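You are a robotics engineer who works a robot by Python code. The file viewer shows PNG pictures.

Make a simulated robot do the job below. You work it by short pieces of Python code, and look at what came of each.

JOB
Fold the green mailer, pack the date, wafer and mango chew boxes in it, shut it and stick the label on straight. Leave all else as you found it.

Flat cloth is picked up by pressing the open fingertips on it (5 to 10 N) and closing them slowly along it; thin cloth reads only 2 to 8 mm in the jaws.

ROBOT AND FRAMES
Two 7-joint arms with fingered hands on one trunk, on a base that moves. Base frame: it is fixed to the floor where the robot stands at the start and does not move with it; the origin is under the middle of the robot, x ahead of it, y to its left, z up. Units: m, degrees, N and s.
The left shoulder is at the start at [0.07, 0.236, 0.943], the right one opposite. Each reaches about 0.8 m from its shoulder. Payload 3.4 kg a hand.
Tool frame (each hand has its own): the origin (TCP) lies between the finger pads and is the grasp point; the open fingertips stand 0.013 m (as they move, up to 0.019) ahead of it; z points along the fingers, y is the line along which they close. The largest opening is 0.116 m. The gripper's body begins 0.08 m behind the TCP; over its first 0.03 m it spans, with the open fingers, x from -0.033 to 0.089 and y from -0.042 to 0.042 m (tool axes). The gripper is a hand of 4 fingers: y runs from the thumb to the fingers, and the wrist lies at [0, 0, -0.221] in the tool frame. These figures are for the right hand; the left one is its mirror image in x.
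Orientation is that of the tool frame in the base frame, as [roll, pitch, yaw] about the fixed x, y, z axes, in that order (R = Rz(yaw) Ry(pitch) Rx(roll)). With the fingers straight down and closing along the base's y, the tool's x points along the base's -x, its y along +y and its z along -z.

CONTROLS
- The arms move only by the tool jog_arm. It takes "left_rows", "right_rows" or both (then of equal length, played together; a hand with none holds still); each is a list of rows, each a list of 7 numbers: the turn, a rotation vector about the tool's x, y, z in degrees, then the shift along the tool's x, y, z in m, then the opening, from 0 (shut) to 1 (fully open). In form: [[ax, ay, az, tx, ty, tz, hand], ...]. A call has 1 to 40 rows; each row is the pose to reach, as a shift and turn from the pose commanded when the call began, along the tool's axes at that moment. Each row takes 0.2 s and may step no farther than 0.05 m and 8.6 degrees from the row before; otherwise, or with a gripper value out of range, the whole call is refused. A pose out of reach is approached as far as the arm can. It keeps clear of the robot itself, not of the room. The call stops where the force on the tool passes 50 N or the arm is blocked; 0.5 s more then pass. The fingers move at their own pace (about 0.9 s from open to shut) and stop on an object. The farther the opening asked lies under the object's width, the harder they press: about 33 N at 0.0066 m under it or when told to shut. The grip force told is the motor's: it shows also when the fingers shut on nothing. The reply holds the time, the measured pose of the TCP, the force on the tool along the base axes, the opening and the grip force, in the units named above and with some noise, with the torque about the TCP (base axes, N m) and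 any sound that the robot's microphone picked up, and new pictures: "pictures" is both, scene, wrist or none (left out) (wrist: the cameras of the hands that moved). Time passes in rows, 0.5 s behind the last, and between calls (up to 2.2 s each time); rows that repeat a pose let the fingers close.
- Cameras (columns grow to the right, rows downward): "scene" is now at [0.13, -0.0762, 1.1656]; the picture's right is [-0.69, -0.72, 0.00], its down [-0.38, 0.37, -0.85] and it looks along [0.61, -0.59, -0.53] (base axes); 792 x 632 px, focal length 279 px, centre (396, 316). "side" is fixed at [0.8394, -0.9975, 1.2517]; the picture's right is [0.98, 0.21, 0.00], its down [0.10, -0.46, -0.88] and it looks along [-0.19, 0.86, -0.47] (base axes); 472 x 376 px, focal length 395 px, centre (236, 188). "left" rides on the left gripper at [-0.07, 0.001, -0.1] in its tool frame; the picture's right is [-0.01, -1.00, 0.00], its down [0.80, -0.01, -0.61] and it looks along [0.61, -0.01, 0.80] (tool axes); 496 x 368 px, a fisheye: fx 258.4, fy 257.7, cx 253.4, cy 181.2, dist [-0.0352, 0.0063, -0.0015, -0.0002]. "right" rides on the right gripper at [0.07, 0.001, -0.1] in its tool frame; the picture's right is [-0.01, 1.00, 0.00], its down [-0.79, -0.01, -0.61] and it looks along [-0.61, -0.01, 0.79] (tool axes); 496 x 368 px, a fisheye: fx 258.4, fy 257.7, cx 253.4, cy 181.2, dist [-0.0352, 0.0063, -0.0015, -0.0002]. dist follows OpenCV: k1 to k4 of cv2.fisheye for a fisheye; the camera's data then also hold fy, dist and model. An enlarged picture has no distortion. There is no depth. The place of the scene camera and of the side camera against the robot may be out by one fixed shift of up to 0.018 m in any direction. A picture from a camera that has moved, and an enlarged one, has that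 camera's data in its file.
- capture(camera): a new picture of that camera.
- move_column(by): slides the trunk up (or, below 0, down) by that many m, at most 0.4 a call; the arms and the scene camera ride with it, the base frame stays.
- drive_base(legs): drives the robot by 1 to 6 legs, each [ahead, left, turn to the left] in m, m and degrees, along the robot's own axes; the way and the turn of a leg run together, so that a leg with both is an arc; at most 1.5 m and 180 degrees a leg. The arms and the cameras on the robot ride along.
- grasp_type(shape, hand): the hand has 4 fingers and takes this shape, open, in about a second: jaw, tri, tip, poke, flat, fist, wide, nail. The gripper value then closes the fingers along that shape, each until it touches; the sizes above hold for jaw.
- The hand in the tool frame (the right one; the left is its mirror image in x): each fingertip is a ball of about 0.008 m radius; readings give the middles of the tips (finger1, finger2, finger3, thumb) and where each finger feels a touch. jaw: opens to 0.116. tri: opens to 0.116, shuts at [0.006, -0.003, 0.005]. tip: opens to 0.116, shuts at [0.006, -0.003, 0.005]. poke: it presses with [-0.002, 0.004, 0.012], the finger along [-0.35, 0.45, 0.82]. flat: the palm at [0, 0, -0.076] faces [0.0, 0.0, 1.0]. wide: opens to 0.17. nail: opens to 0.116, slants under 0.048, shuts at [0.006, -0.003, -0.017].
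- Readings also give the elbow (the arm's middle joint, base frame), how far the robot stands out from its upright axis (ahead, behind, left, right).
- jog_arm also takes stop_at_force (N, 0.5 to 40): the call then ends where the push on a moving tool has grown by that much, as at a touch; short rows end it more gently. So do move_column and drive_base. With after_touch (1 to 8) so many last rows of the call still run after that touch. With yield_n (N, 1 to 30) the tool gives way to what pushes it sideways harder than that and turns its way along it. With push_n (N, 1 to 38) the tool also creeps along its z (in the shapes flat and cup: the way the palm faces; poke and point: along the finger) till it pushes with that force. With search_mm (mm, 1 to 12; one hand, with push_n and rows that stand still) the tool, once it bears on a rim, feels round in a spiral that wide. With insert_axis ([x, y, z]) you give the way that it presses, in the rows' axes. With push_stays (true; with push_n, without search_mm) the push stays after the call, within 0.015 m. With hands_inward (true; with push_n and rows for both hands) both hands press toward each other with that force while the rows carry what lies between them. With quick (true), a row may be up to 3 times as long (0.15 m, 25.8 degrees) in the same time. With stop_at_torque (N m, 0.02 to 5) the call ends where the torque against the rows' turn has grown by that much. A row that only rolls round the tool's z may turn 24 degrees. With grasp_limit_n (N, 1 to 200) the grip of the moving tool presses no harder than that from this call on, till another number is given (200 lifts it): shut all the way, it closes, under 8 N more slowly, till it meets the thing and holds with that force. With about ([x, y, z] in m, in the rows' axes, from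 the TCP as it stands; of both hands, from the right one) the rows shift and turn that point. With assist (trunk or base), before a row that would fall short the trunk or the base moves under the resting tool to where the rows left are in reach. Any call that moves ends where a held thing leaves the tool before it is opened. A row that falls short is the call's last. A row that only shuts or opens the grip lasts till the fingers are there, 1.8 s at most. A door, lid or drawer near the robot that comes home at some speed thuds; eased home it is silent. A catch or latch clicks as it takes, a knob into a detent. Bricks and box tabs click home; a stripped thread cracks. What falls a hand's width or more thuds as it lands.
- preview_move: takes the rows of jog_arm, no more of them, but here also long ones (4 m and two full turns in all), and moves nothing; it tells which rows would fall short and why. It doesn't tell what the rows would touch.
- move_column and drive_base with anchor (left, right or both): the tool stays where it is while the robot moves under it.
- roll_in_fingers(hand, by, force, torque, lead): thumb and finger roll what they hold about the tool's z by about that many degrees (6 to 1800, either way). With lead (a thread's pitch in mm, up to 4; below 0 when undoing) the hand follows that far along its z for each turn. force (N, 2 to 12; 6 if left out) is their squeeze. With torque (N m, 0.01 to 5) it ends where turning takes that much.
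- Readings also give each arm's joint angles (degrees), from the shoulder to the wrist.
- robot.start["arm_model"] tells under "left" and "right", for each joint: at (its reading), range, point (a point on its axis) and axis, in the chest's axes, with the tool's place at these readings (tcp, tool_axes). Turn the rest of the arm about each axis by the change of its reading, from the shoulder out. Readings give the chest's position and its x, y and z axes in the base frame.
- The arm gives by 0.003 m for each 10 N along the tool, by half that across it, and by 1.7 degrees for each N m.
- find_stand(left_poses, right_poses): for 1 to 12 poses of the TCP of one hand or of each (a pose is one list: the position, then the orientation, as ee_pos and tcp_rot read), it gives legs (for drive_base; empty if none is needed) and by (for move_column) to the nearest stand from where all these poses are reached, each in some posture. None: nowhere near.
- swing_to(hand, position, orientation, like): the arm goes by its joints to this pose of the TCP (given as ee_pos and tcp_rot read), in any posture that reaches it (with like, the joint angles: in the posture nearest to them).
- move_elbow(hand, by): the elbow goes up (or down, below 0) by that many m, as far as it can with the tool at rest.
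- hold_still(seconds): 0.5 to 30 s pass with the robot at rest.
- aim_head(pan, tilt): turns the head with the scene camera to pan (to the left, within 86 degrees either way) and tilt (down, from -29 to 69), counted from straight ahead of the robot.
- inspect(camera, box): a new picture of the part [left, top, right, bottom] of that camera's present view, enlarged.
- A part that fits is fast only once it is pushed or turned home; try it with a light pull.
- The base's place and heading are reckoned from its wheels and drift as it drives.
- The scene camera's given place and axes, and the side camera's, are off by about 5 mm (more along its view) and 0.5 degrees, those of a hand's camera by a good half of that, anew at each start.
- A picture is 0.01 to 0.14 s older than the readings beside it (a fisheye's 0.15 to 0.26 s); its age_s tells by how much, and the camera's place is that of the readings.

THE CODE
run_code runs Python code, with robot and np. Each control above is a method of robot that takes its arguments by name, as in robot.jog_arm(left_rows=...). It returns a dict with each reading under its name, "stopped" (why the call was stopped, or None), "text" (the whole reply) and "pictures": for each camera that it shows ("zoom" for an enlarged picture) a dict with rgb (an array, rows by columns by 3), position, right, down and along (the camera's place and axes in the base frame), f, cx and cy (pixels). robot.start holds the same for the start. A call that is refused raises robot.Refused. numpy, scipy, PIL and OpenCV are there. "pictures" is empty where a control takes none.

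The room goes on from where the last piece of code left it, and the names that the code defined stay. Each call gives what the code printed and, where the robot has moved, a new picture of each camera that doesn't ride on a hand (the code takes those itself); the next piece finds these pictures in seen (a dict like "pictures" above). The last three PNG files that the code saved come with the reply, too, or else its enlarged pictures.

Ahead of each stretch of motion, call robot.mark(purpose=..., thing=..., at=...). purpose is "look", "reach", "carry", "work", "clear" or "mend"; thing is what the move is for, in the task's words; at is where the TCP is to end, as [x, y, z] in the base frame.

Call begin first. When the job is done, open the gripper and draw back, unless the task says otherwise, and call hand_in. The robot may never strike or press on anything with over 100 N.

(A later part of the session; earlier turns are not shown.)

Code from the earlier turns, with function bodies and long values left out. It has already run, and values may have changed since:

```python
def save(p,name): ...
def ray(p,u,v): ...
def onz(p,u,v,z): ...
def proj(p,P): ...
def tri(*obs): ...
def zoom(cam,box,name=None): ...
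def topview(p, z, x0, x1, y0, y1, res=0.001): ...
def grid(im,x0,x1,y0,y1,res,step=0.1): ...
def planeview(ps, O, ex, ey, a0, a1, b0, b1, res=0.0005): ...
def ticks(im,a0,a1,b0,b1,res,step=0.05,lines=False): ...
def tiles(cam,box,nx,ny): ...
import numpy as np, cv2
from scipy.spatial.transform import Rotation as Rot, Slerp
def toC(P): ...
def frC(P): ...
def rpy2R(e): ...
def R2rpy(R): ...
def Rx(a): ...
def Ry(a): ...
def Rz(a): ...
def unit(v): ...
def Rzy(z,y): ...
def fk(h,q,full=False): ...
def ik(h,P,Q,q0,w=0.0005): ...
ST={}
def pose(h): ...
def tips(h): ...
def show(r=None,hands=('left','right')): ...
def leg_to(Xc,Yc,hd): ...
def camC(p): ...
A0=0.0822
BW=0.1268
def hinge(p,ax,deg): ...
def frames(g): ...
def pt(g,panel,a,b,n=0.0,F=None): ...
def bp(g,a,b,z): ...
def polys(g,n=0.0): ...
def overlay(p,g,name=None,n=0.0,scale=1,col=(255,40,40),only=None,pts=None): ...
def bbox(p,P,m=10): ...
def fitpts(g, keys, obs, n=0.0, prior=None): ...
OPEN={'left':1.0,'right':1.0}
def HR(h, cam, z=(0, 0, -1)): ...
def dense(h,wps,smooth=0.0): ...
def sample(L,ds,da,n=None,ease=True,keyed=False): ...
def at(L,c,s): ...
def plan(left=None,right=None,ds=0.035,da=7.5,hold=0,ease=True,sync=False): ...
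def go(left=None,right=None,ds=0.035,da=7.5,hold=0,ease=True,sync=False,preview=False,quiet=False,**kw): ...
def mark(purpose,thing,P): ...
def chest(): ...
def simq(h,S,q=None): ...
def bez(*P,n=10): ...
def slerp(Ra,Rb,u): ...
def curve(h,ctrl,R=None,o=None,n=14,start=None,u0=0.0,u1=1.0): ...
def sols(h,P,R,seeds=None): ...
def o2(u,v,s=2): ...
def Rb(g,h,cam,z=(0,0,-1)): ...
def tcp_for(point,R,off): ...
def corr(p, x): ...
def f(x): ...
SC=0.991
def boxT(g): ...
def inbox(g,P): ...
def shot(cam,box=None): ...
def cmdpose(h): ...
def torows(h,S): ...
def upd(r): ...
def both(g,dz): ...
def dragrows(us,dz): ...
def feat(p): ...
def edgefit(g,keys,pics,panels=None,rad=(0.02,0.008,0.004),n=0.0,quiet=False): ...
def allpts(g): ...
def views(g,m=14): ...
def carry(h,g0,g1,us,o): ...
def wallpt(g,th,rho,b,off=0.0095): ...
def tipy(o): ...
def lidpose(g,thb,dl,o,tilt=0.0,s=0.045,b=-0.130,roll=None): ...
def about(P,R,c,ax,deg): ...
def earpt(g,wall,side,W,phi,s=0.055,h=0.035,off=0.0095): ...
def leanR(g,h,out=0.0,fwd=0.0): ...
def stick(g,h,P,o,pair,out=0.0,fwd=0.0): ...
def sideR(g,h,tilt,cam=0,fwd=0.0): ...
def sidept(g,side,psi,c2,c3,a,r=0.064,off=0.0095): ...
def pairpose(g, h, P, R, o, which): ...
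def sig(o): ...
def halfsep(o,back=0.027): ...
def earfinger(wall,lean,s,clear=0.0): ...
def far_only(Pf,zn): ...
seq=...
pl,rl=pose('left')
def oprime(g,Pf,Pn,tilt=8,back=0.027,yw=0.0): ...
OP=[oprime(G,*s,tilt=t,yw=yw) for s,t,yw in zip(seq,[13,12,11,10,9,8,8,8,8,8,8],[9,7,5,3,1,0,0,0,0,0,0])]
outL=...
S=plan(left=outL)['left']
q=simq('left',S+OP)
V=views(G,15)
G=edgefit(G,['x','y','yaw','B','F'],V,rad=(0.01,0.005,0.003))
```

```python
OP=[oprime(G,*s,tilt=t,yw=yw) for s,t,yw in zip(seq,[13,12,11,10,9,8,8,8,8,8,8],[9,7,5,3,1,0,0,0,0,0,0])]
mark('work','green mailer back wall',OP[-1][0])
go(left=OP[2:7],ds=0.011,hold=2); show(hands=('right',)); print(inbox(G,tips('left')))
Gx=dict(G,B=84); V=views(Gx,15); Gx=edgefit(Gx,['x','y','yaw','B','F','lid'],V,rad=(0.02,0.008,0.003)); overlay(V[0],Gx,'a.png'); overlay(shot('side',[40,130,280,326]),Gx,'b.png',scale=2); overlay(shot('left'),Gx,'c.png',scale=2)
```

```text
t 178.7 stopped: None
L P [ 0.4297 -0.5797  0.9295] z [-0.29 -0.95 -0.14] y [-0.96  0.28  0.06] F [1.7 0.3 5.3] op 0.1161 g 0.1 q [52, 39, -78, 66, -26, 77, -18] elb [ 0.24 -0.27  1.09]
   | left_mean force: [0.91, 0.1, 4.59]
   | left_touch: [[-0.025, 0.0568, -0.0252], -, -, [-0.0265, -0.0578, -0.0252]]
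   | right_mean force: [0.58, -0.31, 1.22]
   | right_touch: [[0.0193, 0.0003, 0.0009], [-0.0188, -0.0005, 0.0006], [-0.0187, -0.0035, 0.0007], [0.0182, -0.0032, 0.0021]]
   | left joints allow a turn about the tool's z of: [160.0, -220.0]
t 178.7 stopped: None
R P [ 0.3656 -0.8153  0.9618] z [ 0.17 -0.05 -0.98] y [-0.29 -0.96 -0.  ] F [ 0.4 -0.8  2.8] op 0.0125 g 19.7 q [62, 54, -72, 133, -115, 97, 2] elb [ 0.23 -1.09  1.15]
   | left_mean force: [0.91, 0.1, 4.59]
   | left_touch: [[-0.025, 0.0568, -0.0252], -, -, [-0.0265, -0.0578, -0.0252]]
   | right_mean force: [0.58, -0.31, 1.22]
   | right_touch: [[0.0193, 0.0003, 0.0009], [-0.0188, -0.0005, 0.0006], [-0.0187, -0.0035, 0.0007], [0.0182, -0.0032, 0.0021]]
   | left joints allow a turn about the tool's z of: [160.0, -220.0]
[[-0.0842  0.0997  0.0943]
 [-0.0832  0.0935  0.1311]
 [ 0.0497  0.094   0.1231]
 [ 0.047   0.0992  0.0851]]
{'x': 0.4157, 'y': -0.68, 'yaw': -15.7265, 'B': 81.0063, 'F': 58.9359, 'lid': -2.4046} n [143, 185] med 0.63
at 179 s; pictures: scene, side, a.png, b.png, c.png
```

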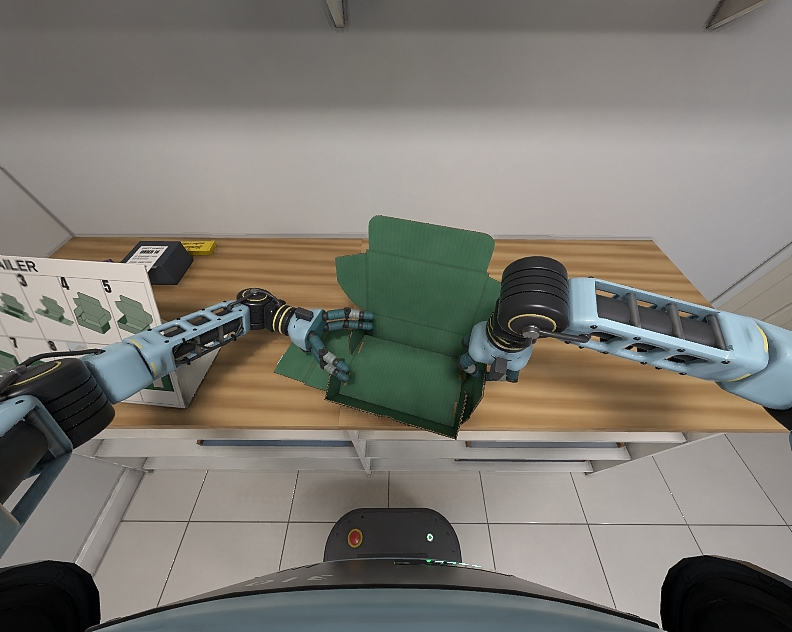

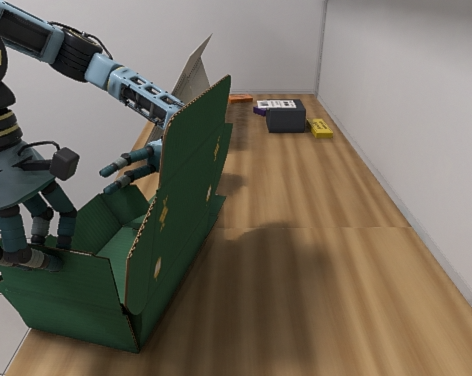

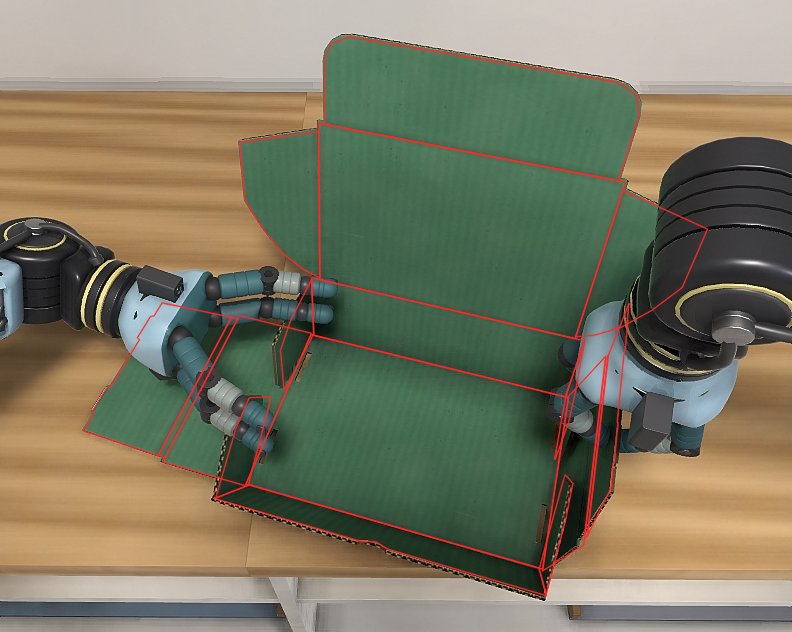

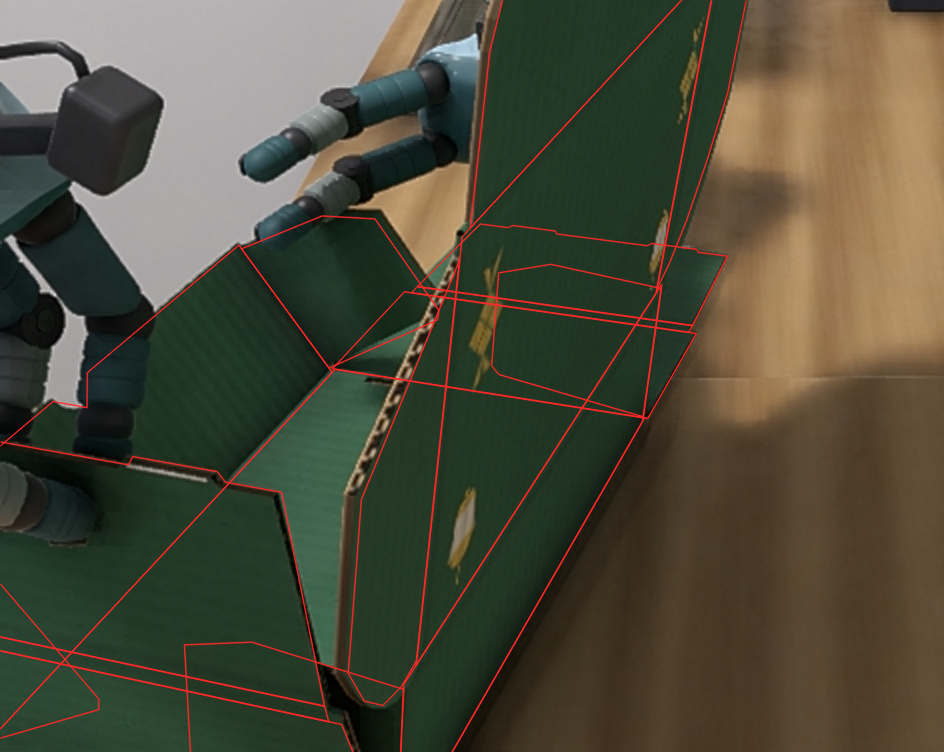

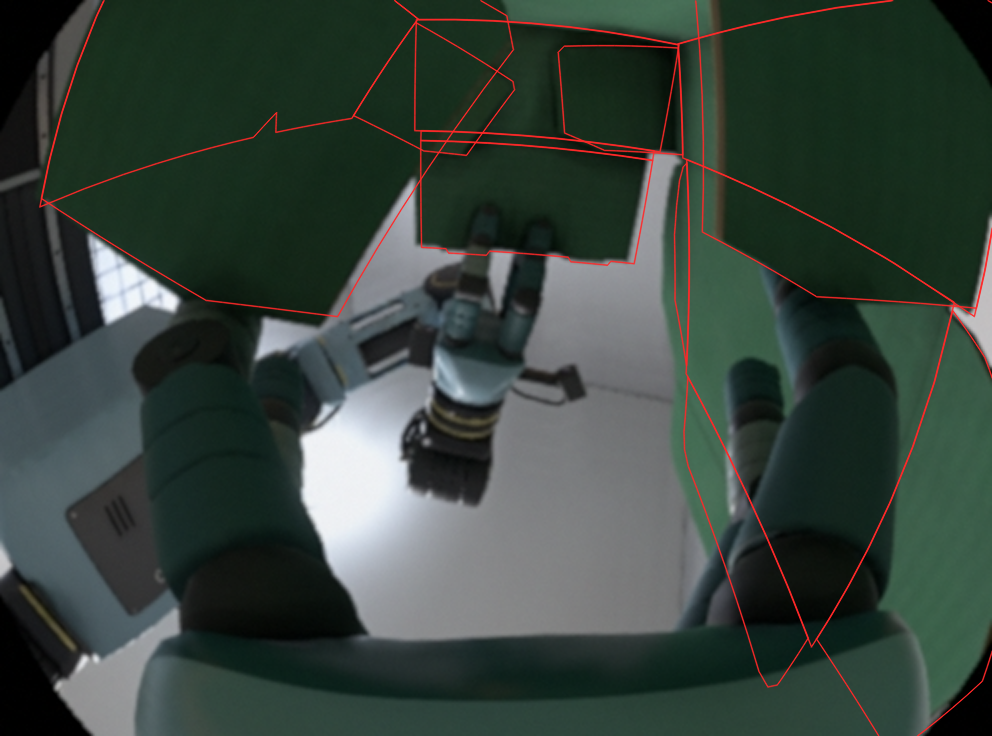

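```python
G=dict(Gx)
Zs=shot('side',[40,130,280,326]); P,R=pose('left')
def onplane(p,u,v,P0,n):
    o_,d=ray(p,u,v); return o_+d*((P0-o_)@n)/(d@n)
for nm,u,v in[('tip',262,160),('dip',307,130),('pip',340,104),('base',433,74)]:
    print(nm,(R.T@(onplane(Zs,*o2(u,v),P+R@[0.019,0,0],R[:,0])-P)).round(4))
Zc=shot('scene',[285,285,385,385]); save(Zc,'a.png')
print(inbox(G,P+np.array([[-0.025,0.0568,-0.0252],[-0.0265,-0.0578,-0.0252]])@R.T))
```

```text
tip [0.019  0.0671 0.0028]
dip [ 0.019   0.0606 -0.0246]
pip [ 0.019   0.0572 -0.0487]
base [ 0.019   0.0283 -0.0864]
[[-0.072   0.1309  0.0916]
 [ 0.0433  0.1294  0.0826]]
at 179 s; pictures: a.png
```

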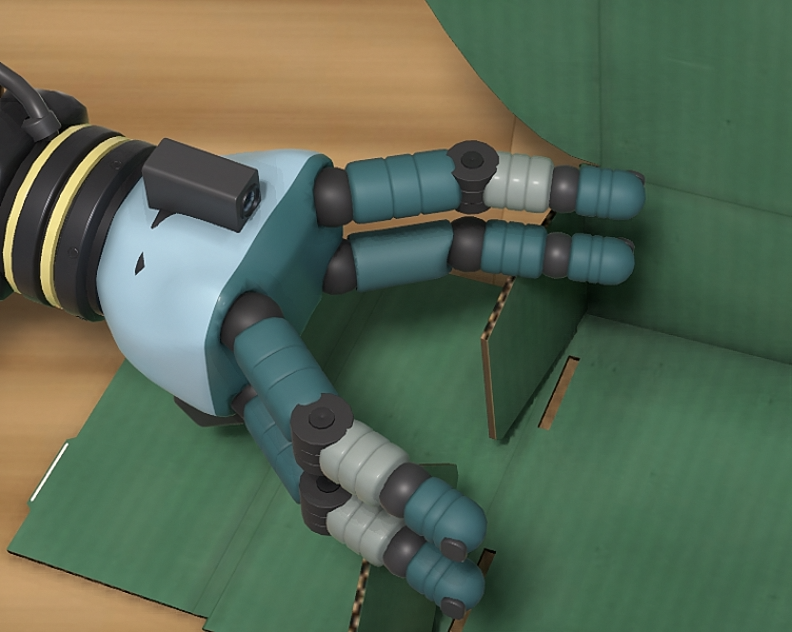

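```python
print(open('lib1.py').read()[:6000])
show(ST['last'],('left','right')) if False else None
for s in seq: print(s)
for P,R,o in OP: print(np.round(P,4),round(o,3))
v=views(G)
overlay(v[0],G,'a.png'); overlay(v[1],G,'b.png')
pl=shot('left'); save(pl,'c.png') if 'save' in globals() else None
```

```text
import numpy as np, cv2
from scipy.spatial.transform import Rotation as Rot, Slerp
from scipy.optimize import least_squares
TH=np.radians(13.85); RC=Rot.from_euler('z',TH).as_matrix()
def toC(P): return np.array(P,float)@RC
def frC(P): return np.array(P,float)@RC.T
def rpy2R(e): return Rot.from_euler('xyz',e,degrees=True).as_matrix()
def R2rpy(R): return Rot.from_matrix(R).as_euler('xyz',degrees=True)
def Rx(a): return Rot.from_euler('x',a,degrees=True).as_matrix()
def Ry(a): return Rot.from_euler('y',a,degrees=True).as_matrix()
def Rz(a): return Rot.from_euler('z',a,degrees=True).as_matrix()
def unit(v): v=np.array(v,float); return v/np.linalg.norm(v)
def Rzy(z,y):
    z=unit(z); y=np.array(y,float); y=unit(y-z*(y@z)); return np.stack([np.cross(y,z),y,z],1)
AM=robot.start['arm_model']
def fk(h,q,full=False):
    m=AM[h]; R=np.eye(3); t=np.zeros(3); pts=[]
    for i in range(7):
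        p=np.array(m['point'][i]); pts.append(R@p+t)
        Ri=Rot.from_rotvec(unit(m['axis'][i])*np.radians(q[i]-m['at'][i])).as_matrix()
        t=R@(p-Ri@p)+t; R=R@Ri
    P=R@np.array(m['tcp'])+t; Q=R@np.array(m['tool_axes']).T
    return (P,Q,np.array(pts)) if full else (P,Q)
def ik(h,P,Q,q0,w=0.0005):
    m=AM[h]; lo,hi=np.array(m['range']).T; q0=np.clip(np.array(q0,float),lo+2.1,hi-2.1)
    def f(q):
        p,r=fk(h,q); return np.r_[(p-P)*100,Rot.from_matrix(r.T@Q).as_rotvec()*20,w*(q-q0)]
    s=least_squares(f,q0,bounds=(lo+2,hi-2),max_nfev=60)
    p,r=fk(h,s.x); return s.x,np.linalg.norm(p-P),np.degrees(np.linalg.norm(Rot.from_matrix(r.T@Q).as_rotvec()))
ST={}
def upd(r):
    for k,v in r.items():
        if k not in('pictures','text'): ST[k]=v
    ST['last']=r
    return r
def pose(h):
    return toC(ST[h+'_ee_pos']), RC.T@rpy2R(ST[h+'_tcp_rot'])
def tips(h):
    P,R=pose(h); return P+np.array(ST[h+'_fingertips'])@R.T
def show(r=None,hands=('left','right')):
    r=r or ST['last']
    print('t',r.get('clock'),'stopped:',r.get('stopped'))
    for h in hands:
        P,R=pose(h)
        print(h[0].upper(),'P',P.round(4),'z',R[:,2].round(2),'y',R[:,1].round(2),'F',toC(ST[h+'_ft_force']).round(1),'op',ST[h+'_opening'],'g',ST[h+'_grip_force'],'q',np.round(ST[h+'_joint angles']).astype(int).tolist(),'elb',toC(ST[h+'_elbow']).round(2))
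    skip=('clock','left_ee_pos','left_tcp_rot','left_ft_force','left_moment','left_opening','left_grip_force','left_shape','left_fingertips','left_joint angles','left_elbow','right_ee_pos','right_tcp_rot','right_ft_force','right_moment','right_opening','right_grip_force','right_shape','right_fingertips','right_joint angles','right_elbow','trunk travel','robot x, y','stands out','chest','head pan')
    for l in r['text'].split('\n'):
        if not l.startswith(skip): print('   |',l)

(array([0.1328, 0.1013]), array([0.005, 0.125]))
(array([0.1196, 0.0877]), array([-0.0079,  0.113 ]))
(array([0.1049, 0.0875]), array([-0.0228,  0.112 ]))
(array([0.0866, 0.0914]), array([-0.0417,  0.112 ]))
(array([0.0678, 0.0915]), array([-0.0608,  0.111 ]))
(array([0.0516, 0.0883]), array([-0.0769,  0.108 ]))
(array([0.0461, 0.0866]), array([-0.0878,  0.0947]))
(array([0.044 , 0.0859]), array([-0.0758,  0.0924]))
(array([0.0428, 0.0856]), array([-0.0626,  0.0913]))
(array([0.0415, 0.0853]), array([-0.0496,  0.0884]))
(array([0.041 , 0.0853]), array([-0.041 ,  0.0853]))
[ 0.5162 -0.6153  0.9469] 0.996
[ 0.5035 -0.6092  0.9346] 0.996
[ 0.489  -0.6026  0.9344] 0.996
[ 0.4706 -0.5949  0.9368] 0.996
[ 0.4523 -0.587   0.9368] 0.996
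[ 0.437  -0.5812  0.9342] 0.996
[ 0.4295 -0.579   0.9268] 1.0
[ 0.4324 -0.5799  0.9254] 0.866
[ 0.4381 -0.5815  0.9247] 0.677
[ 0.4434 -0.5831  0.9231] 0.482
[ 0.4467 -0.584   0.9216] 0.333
at 179 s; pictures: a.png, b.png, c.png
```

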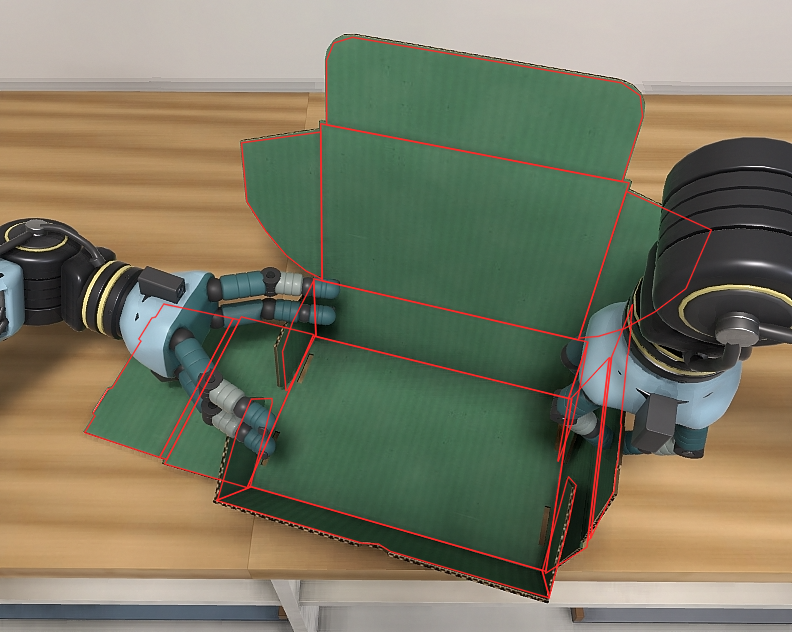

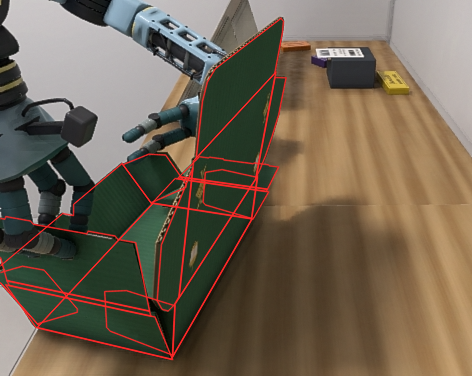

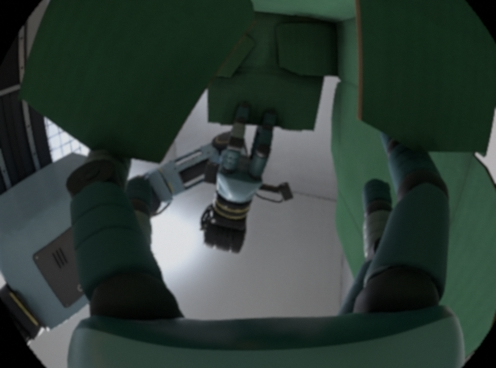

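```python
def sig(o): return float(np.interp(o,[0,0.2,0.5,1.0],[42,33,18,-10]))
def halfsep(o,back=0.027): return tipy(o)+back*np.tan(np.radians(sig(o)))
P,R=pose('left')
def fing(P,R,o,back=0.027):
    return [inbox(G,P+R@np.array([-0.019,s*halfsep(o,back),0.005-back])) for s in(-1,1)]
print('now',np.round(fing(P,R,1.0),4), np.round(R,2))
print('cmd',cmdpose('left')[0].round(4),P.round(4))
seq2=[(earfinger('B',lb,sb),earfinger('F',lf,sf)) for lb,sb,lf,sf in[(8,0.049,26,0.054),(7,0.048,19,0.053),(6,0.047,12,0.051),(5,0.047,7,0.048),(4,0.046,4,0.046)]]
OP2=[oprime(G,a,b) for a,b in seq2]
for (a,b),(P_,R_,o_) in zip(seq2,OP2): print(a.round(4),b.round(4),P_.round(4),round(o_,2),np.round(fing(P_,R_,o_),4).tolist(),np.round(np.degrees(Rot.from_matrix(R.T@R_).as_rotvec()),1))
print([ (np.round(q).astype(int).tolist(),round(e,4)) for q,e,a,_ in simq('left',OP2)])
print(ST['last']['text'])
```

```text
now [[[ 0.0472  0.125   0.0894]]

 [[-0.0761  0.1269  0.0974]]] [[ 0.02 -0.96 -0.29]
 [-0.16  0.28 -0.95]
 [ 0.99  0.06 -0.14]]
cmd [ 0.4294 -0.58    0.9287] [ 0.4297 -0.5797  0.9295]
[0.0451 0.0881] [-0.0695  0.0971] [ 0.4327 -0.5796  0.9288] 0.86 [[[0.0451, 0.1268, 0.0881]], [[-0.0695, 0.1268, 0.0971]]] [ 0.7  0.3 -0.9]
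[0.0446 0.0874] [-0.0587  0.0946] [ 0.4375 -0.5809  0.9272] 0.68 [[[0.0446, 0.1268, 0.0874]], [[-0.0587, 0.1268, 0.0946]]] [ 0.8  0.3 -0.4]
[0.044  0.0867] [-0.0493  0.0907] [ 0.4413 -0.582   0.9249] 0.52 [[[0.044, 0.1268, 0.0867]], [[-0.0493, 0.1268, 0.0907]]] [1.  0.3 1.1]
[0.0425 0.086 ] [-0.0446  0.0874] [ 0.4424 -0.5823  0.9229] 0.42 [[[0.0425, 0.1268, 0.086]], [[-0.0446, 0.1268, 0.0874]]] [1.2 0.2 2.6]
[0.0421 0.0853] [-0.0421  0.0853] [ 0.4432 -0.5825  0.9216] 0.37 [[[0.0421, 0.1268, 0.0853]], [[-0.0421, 0.1268, 0.0853]]] [1.4 0.2 3.5]
[([52, 39, -78, 66, -26, 76, -17], np.float64(0.0)), ([52, 37, -77, 64, -26, 77, -18], np.float64(0.0)), ([52, 36, -77, 62, -26, 78, -20], np.float64(0.0)), ([52, 36, -77, 61, -26, 78, -21], np.float64(0.0)), ([51, 36, -77, 61, -26, 78, -23], np.float64(0.0))]
clock: 178.7
left_ee_pos: [0.556, -0.46, 0.9295]
left_tcp_rot: [155.7, -81.0, -68.7]
left_ft_force: [1.6, 0.7, 5.3]
left_mean force: [0.91, 0.1, 4.59]
left_moment: [0.19, 0.22, -0.06]
left_opening: 0.1161
left_grip_force: 0.1
left_shape: jaw
left_fingertips: [[-0.0185, 0.0649, 0.0048], [0.0185, 0.0662, 0.0057], [0.0189, -0.0657, 0.0045], [-0.0192, -0.0655, 0.0048]]
left_touch: [[-0.025, 0.0568, -0.0252], -, -, [-0.0265, -0.0578, -0.0252]]
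left_joint angles: [51.5, 39.1, -77.6, 66.3, -26.2, 76.8, -18.2]
left_elbow: [0.2955, -0.2023, 1.0896]
right_ee_pos: [0.5501, -0.7041, 0.9618]
right_tcp_rot: [-179.8, -10.0, -3.2]
right_ft_force: [0.6, -0.7, 2.8]
right_mean force: [0.58, -0.31, 1.22]
right_moment: [0.03, -0.01, -0.04]
right_opening: 0.0125
right_grip_force: 19.7
right_shape: jaw
right_fingertips: [[0.0192, 0.0047, 0.0009], [-0.0188, 0.006, 0.0004], [-0.0186, -0.0076, 0.001], [0.0187, -0.0084, 0.0015]]
right_touch: [[0.0193, 0.0003, 0.0009], [-0.0188, -0.0005, 0.0006], [-0.0187, -0.0035, 0.0007], [0.0182, -0.0032, 0.0021]]
right_joint angles: [62.5, 53.8, -72.3, 133.1, -115.2, 97.4, 2.0]
right_elbow: [0.4812, -1.0035, 1.1504]
left joints allow a turn about the tool's z of: [160.0, -220.0]
trunk travel left (down, up): [-0.734, 0.206]
robot x, y, heading: [0.1451, -0.6391, 14.5]
stands out: [0.564, 0.263, 0.454, 0.509]
chest position: [0.1465, -0.6364, 1.2282]
chest axes: [[0.9685, 0.2488, -0.0022], [-0.2488, 0.9686, 0.0003], [0.0022, 0.0003, 1.0]]
head pan, tilt: [-0.1, 51.9]
at 179 s; pictures: none, as the robot has not moved
```

```python
mark('work','front and back walls of the green mailer',OP2[2][0])
r=go(left=OP2[:3],ds=0.003,da=2,hold=2,ease=False,grasp_limit_n=10)
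v=views(G)
G=edgefit(G,['x','y','yaw','F','B','lid'],v,rad=8,panels=['F','lid','tuck','dL','iL','oL']) if False else G
overlay(v[0],G,'a.png'); overlay(v[1],G,'b.png'); save(shot('left'),'c.png')
```

```text
t 180.7 stopped: None
L P [ 0.4409 -0.5816  0.9237] z [-0.28 -0.95 -0.14] y [-0.96  0.27  0.05] F [0.9 0.2 4.3] op 0.0504 g 1.2 q [52, 37, -77, 62, -26, 78, -20] elb [ 0.24 -0.27  1.09]
   | left_mean force: [0.21, 0.19, 3.76]
   | left_touch: [[-0.0259, 0.0444, -0.0252], -, -, [-0.0258, -0.0447, -0.0251]]
   | right_mean force: [0.72, -0.15, 1.61]
   | right_touch: [[0.0189, -0.0003, 0.0015], [-0.0193, 0.0001, 0.0012], [-0.0189, -0.0038, 0.0012], [0.0192, -0.003, 0.0019]]
   | left joints allow a turn about the tool's z of: [160.0, -220.0]
at 181 s; pictures: scene, side, a.png, b.png, c.png
```

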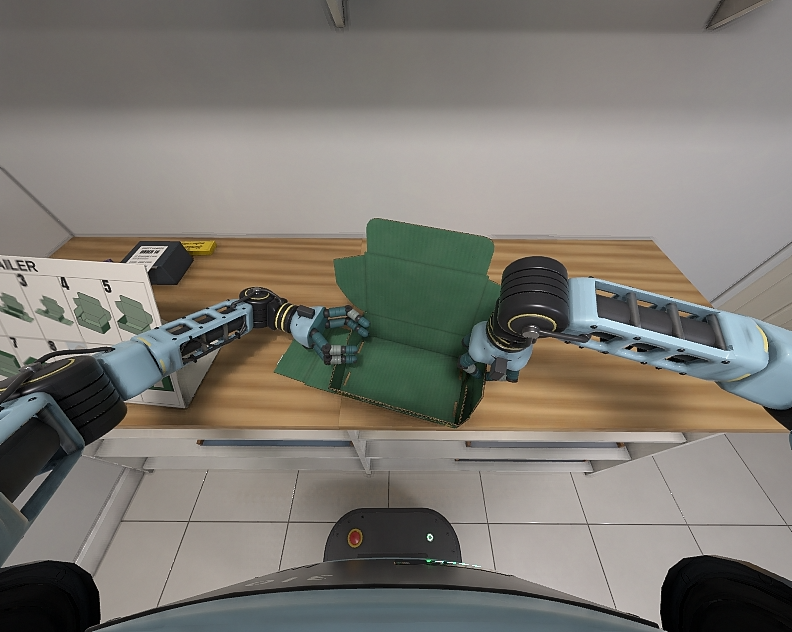

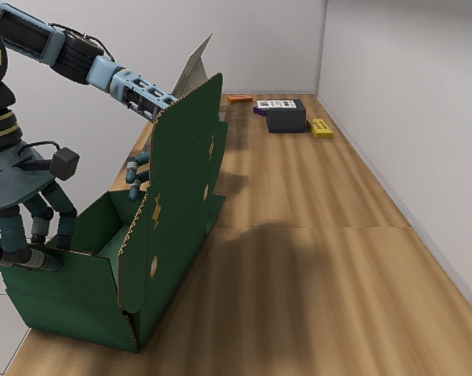

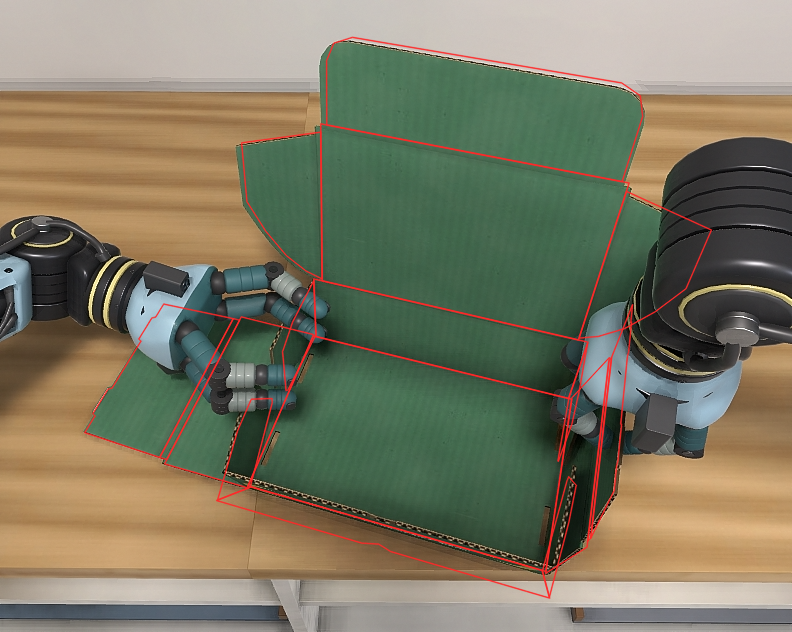

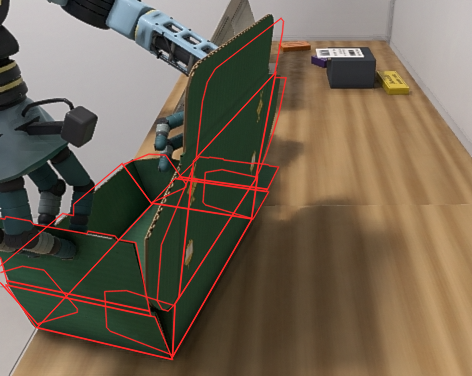

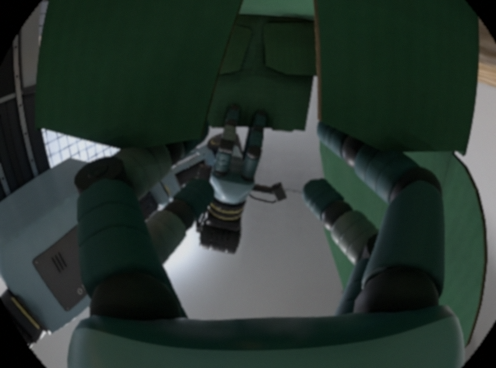

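```python
print(ST['left_fingertips'],ST['left_opening'])
try:
    g=edgefit(dict(G,F=77,B=85),['x','y','yaw','F','B','lid'],v,6,['F','lid','tuck','dL','iL','oL','B'])
except Exception as e:
    print(e); g=dict(G,F=77,B=85)
overlay(v[0],g,'a.png'); overlay(v[1],g,'b.png')
p=shot('scene'); pz=shot('scene',bbox(p,np.array([bp(G,a,b,z) for a in(-0.1,0.1) for b in(-0.17,-0.08) for z in(0,0.14)]),4)); overlay(pz,g,'c.png')
```

```text
[[-0.0188, 0.0322, 0.0046], [0.0194, 0.0317, 0.0032], [0.0193, -0.0317, 0.0046], [-0.0181, -0.0338, 0.0051]] 0.0504
argument of type 'int' is not iterable
at 181 s; pictures: a.png, b.png, c.png
```

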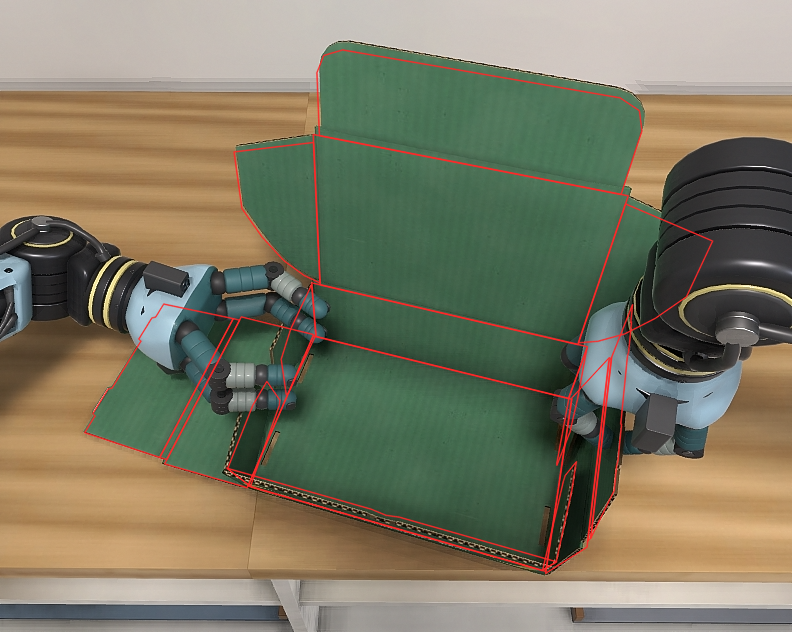

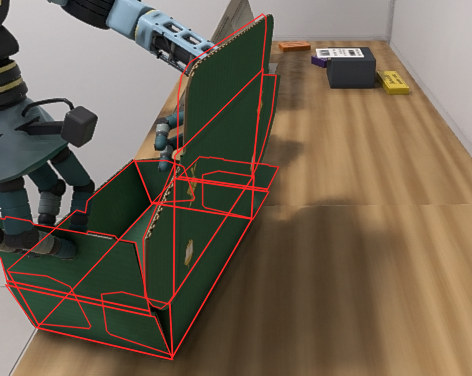

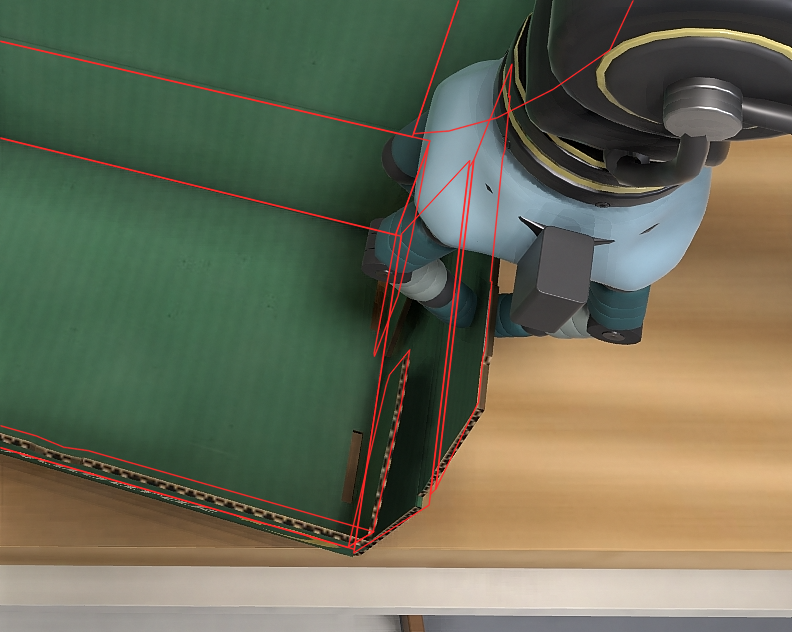

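```python
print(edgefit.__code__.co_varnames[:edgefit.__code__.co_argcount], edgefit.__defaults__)
g=edgefit(dict(G,F=75,B=83),['x','y','yaw','F','B','lid'],v,rad=6,panels=['F','lid','tuck','dL','iL','oL','B'])
print(g)
P,R=pose('left')
for t in ST['left_touch']:
    if t is not None and not isinstance(t,str) and len(t)==3: print(np.round(inbox(g,P+R@np.array(t)),4))
print(ST['left_touch'])
overlay(v[0],g,'a.png'); overlay(v[1],g,'b.png')
```

```text
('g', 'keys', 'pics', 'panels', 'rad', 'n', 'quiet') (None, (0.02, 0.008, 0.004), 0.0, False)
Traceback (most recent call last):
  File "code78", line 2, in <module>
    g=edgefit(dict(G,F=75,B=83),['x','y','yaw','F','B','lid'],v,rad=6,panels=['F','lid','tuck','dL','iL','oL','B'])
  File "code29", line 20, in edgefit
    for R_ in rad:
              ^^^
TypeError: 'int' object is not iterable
at 181 s; pictures: none, as the robot has not moved
```

```python
g=edgefit(dict(G,F=75,B=83),['x','y','yaw','F','B','lid'],v,panels=['F','lid','tuck','dL','iL','oL','B'],rad=(0.008,0.004))
print(g)
P,R=pose('left')
print(ST['left_touch'])
for t in ST['left_touch']:
    if t is not None and not isinstance(t,str) and len(t)==3: print(np.round(inbox(g,P+R@np.array(t)),4))
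overlay(v[0],g,'a.png'); overlay(v[1],g,'b.png')
```

```text
{'x': 0.4153, 'y': -0.6791, 'yaw': -15.8602, 'F': 72.7301, 'B': 82.9667, 'lid': -1.8937} n [112, 98] med 0.66
{'x': 0.41534367982413084, 'y': -0.6791030081278066, 'z': 0.8213, 'yaw': -15.860175889577919, 'F': 72.7300541693462, 'B': 82.96667824610252, 'lid': -1.8936575624002256, 'dR': -8, 'eBR': 92, 'eFR': 87, 'eBL': 90, 'eFL': 90, 'oR': 78, 'sR': 7, 'iR': 7}
[[-0.0259, 0.0444, -0.0252], None, None, [-0.0258, -0.0447, -0.0251]]
[[-0.0479  0.1305  0.083 ]]
[[0.0419 0.1304 0.0789]]
at 181 s; pictures: a.png, b.png
```

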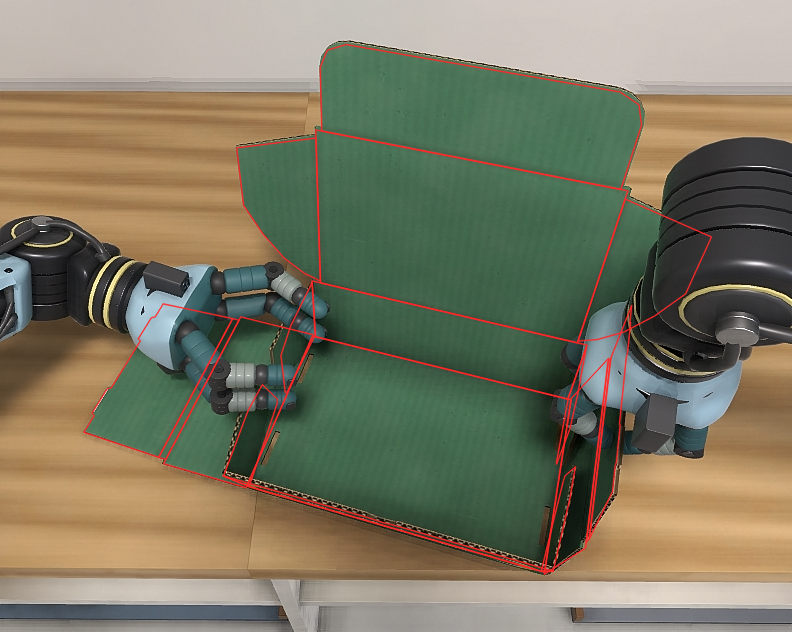

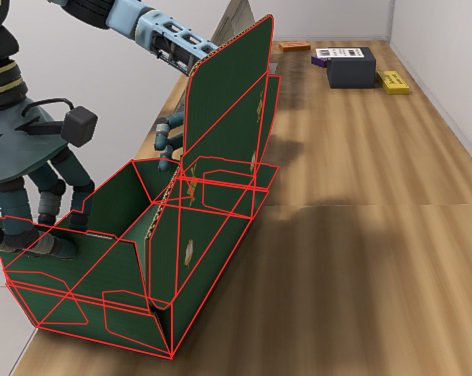

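```python
G=g
P,R=pose('left'); Pc,Rc_=cmdpose('left')
mid=bp(G,-0.003,0.1305,0.081); axb=Rz(G['yaw'])@[0,1,0]
# roll so that the front finger (a<0) sinks more
best=None
for s in(1,-1):
    P2,R2=about(P,R,mid,axb,s*2.7)[:2]
    P2=P2+Rz(G['yaw'])@[0.003,0,-0.0068]
    c=[inbox(G,P2+R2@np.array(t)).ravel() for t in ST['left_touch'] if t is not None]
    print(s,np.round(c,4).tolist())
    if best is None or abs(c[0][2]-c[1][2])<best[0]: best=(abs(c[0][2]-c[1][2]),P2,R2)
_,P2,R2=best
mark('work','front and back walls of the green mailer',P2)
r=go(left=[(P2,R2,OPEN['left'])],ds=0.002,da=1,hold=2,ease=False)
v=views(G)
G=edgefit(dict(G,F=85,B=86),['x','y','yaw','F','B','lid'],v,panels=['F','lid','tuck','dL','iL','oL','B'],rad=(0.008,0.004))
overlay(v[0],G,'a.png'); overlay(v[1],G,'b.png'); save(shot('left'),'c.png')
P,R=pose('left'); print([np.round(inbox(G,P+R@np.array(t)).ravel(),4) for t in ST['left_touch'] if t is not None])
```

```text
1 [[-0.0447, 0.1305, 0.0783], [0.0448, 0.1304, 0.0699]]
-1 [[-0.0449, 0.1305, 0.0741], [0.045, 0.1304, 0.0742]]
t 182.1 stopped: None
L P [ 0.4446 -0.5814  0.9219] z [-0.27 -0.95 -0.16] y [-0.96  0.27  0.01] F [ 3.9  0.3 20.8] op 0.0549 g 0.3 q [52, 36, -77, 61, -27, 77, -22] elb [ 0.24 -0.28  1.09]
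   | left_mean force: [3.62, 1.3, 20.3]
   | left_touch: [[-0.0251, 0.0476, -0.0256], -, -, [-0.0251, -0.0465, -0.0259]]
   | right_mean force: [1.75, -0.16, 2.03]
   | right_touch: [[0.0186, 0.0005, 0.0007], [-0.0184, 0.0003, 0.0012], [-0.019, -0.0029, 0.0007], [0.0194, -0.0038, 0.0016]]
   | left joints allow a turn about the tool's z of: [160.0, -220.0]
{'x': 0.4153, 'y': -0.6793, 'yaw': -15.871, 'F': 84.0503, 'B': 79.7045, 'lid': -0.4219} n [104, 78] med 0.71
[array([-0.0468,  0.1323,  0.0808]), array([0.0482, 0.133 , 0.0803])]
at 182 s; pictures: scene, side, a.png, b.png, c.png
```

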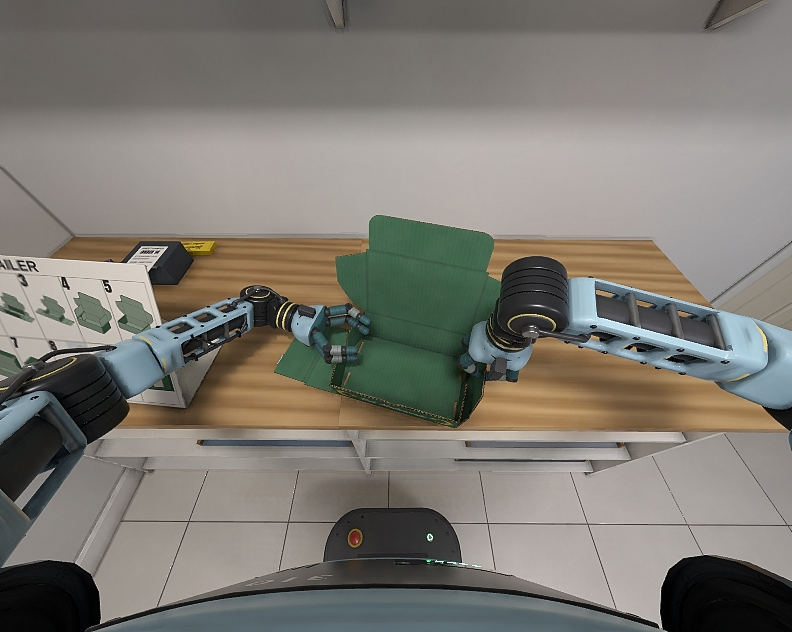

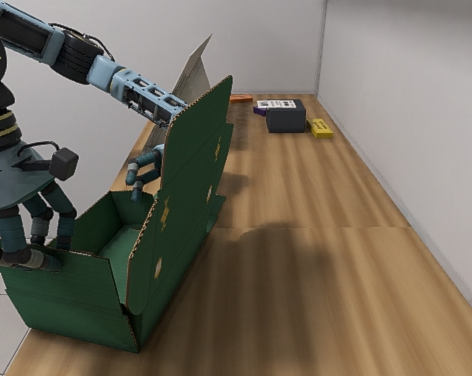

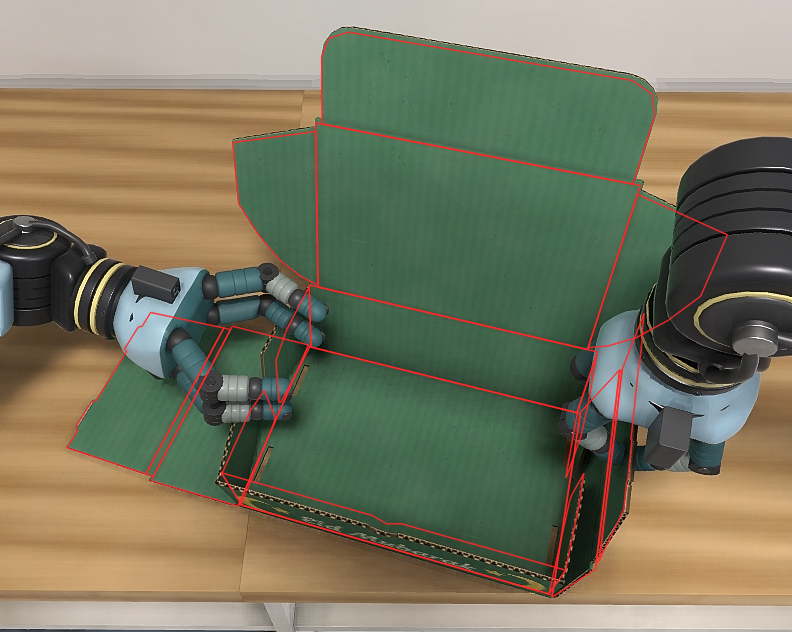

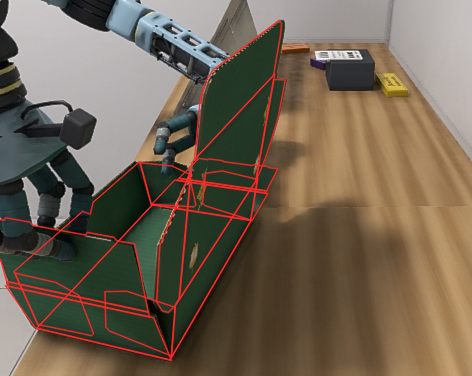

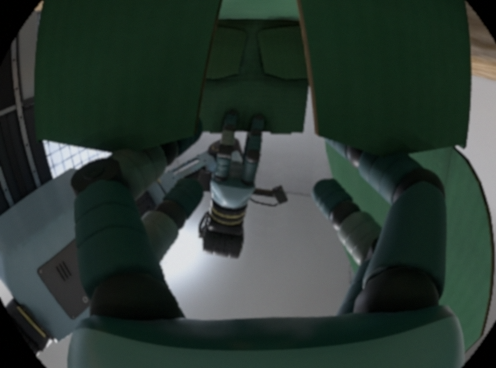

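```python
Pc,Rc_=cmdpose('left'); P,R=pose('left'); print(Pc.round(4),P.round(4))
mark('work','front and back walls of the green mailer',Pc)
rows=[[0,0,0,0,0,0,o] for o in(0.42,0.37,0.32,0.32,0.32)]
r=upd(robot.jog_arm(left_rows=rows,grasp_limit_n=10)); OPEN['left']=0.32; show(r,('left',))
v=views(G)
G=edgefit(dict(G,F=85,B=86),['x','y','yaw','B','lid'],v,panels=['lid','tuck','dL','iL','oL','B'],rad=(0.012,0.008,0.004))
overlay(v[0],G,'a.png'); overlay(v[1],G,'b.png'); save(shot('left'),'c.png')
P,R=pose('left'); print([np.round(inbox(G,P+R@np.array(t)).ravel(),4) for t in ST['left_touch'] if t is not None])
```

```text
[ 0.4439 -0.5821  0.9187] [ 0.4446 -0.5814  0.9219]
t 184.7 stopped: None
L P [ 0.4441 -0.5813  0.9189] z [-0.27 -0.95 -0.15] y [-0.96  0.27  0.  ] F [1.8 0.2 9.5] op 0.0321 g 1.3 q [51, 36, -77, 61, -27, 77, -22] elb [ 0.24 -0.28  1.09]
   | left_mean force: [2.39, 0.74, 12.14]
   | left_touch: [[-0.0252, 0.0382, -0.0249], -, -, [-0.026, -0.0395, -0.0234]]
   | right_mean force: [0.82, -0.36, 1.69]
   | right_touch: [[0.0196, 0.0005, 0.001], [-0.0193, 0.0002, 0.001], [-0.0194, -0.0028, 0.0007], [0.019, -0.0027, 0.0016]]
   | left joints allow a turn about the tool's z of: [160.0, -220.0]
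{'x': 0.4158, 'y': -0.6794, 'yaw': -15.7089, 'B': 86.1251, 'lid': -1.6153} n [81, 86] med 0.45
[array([-0.0379,  0.1316,  0.0772]), array([0.0405, 0.1303, 0.076 ])]
at 185 s; pictures: scene, side, a.png, b.png, c.png
```

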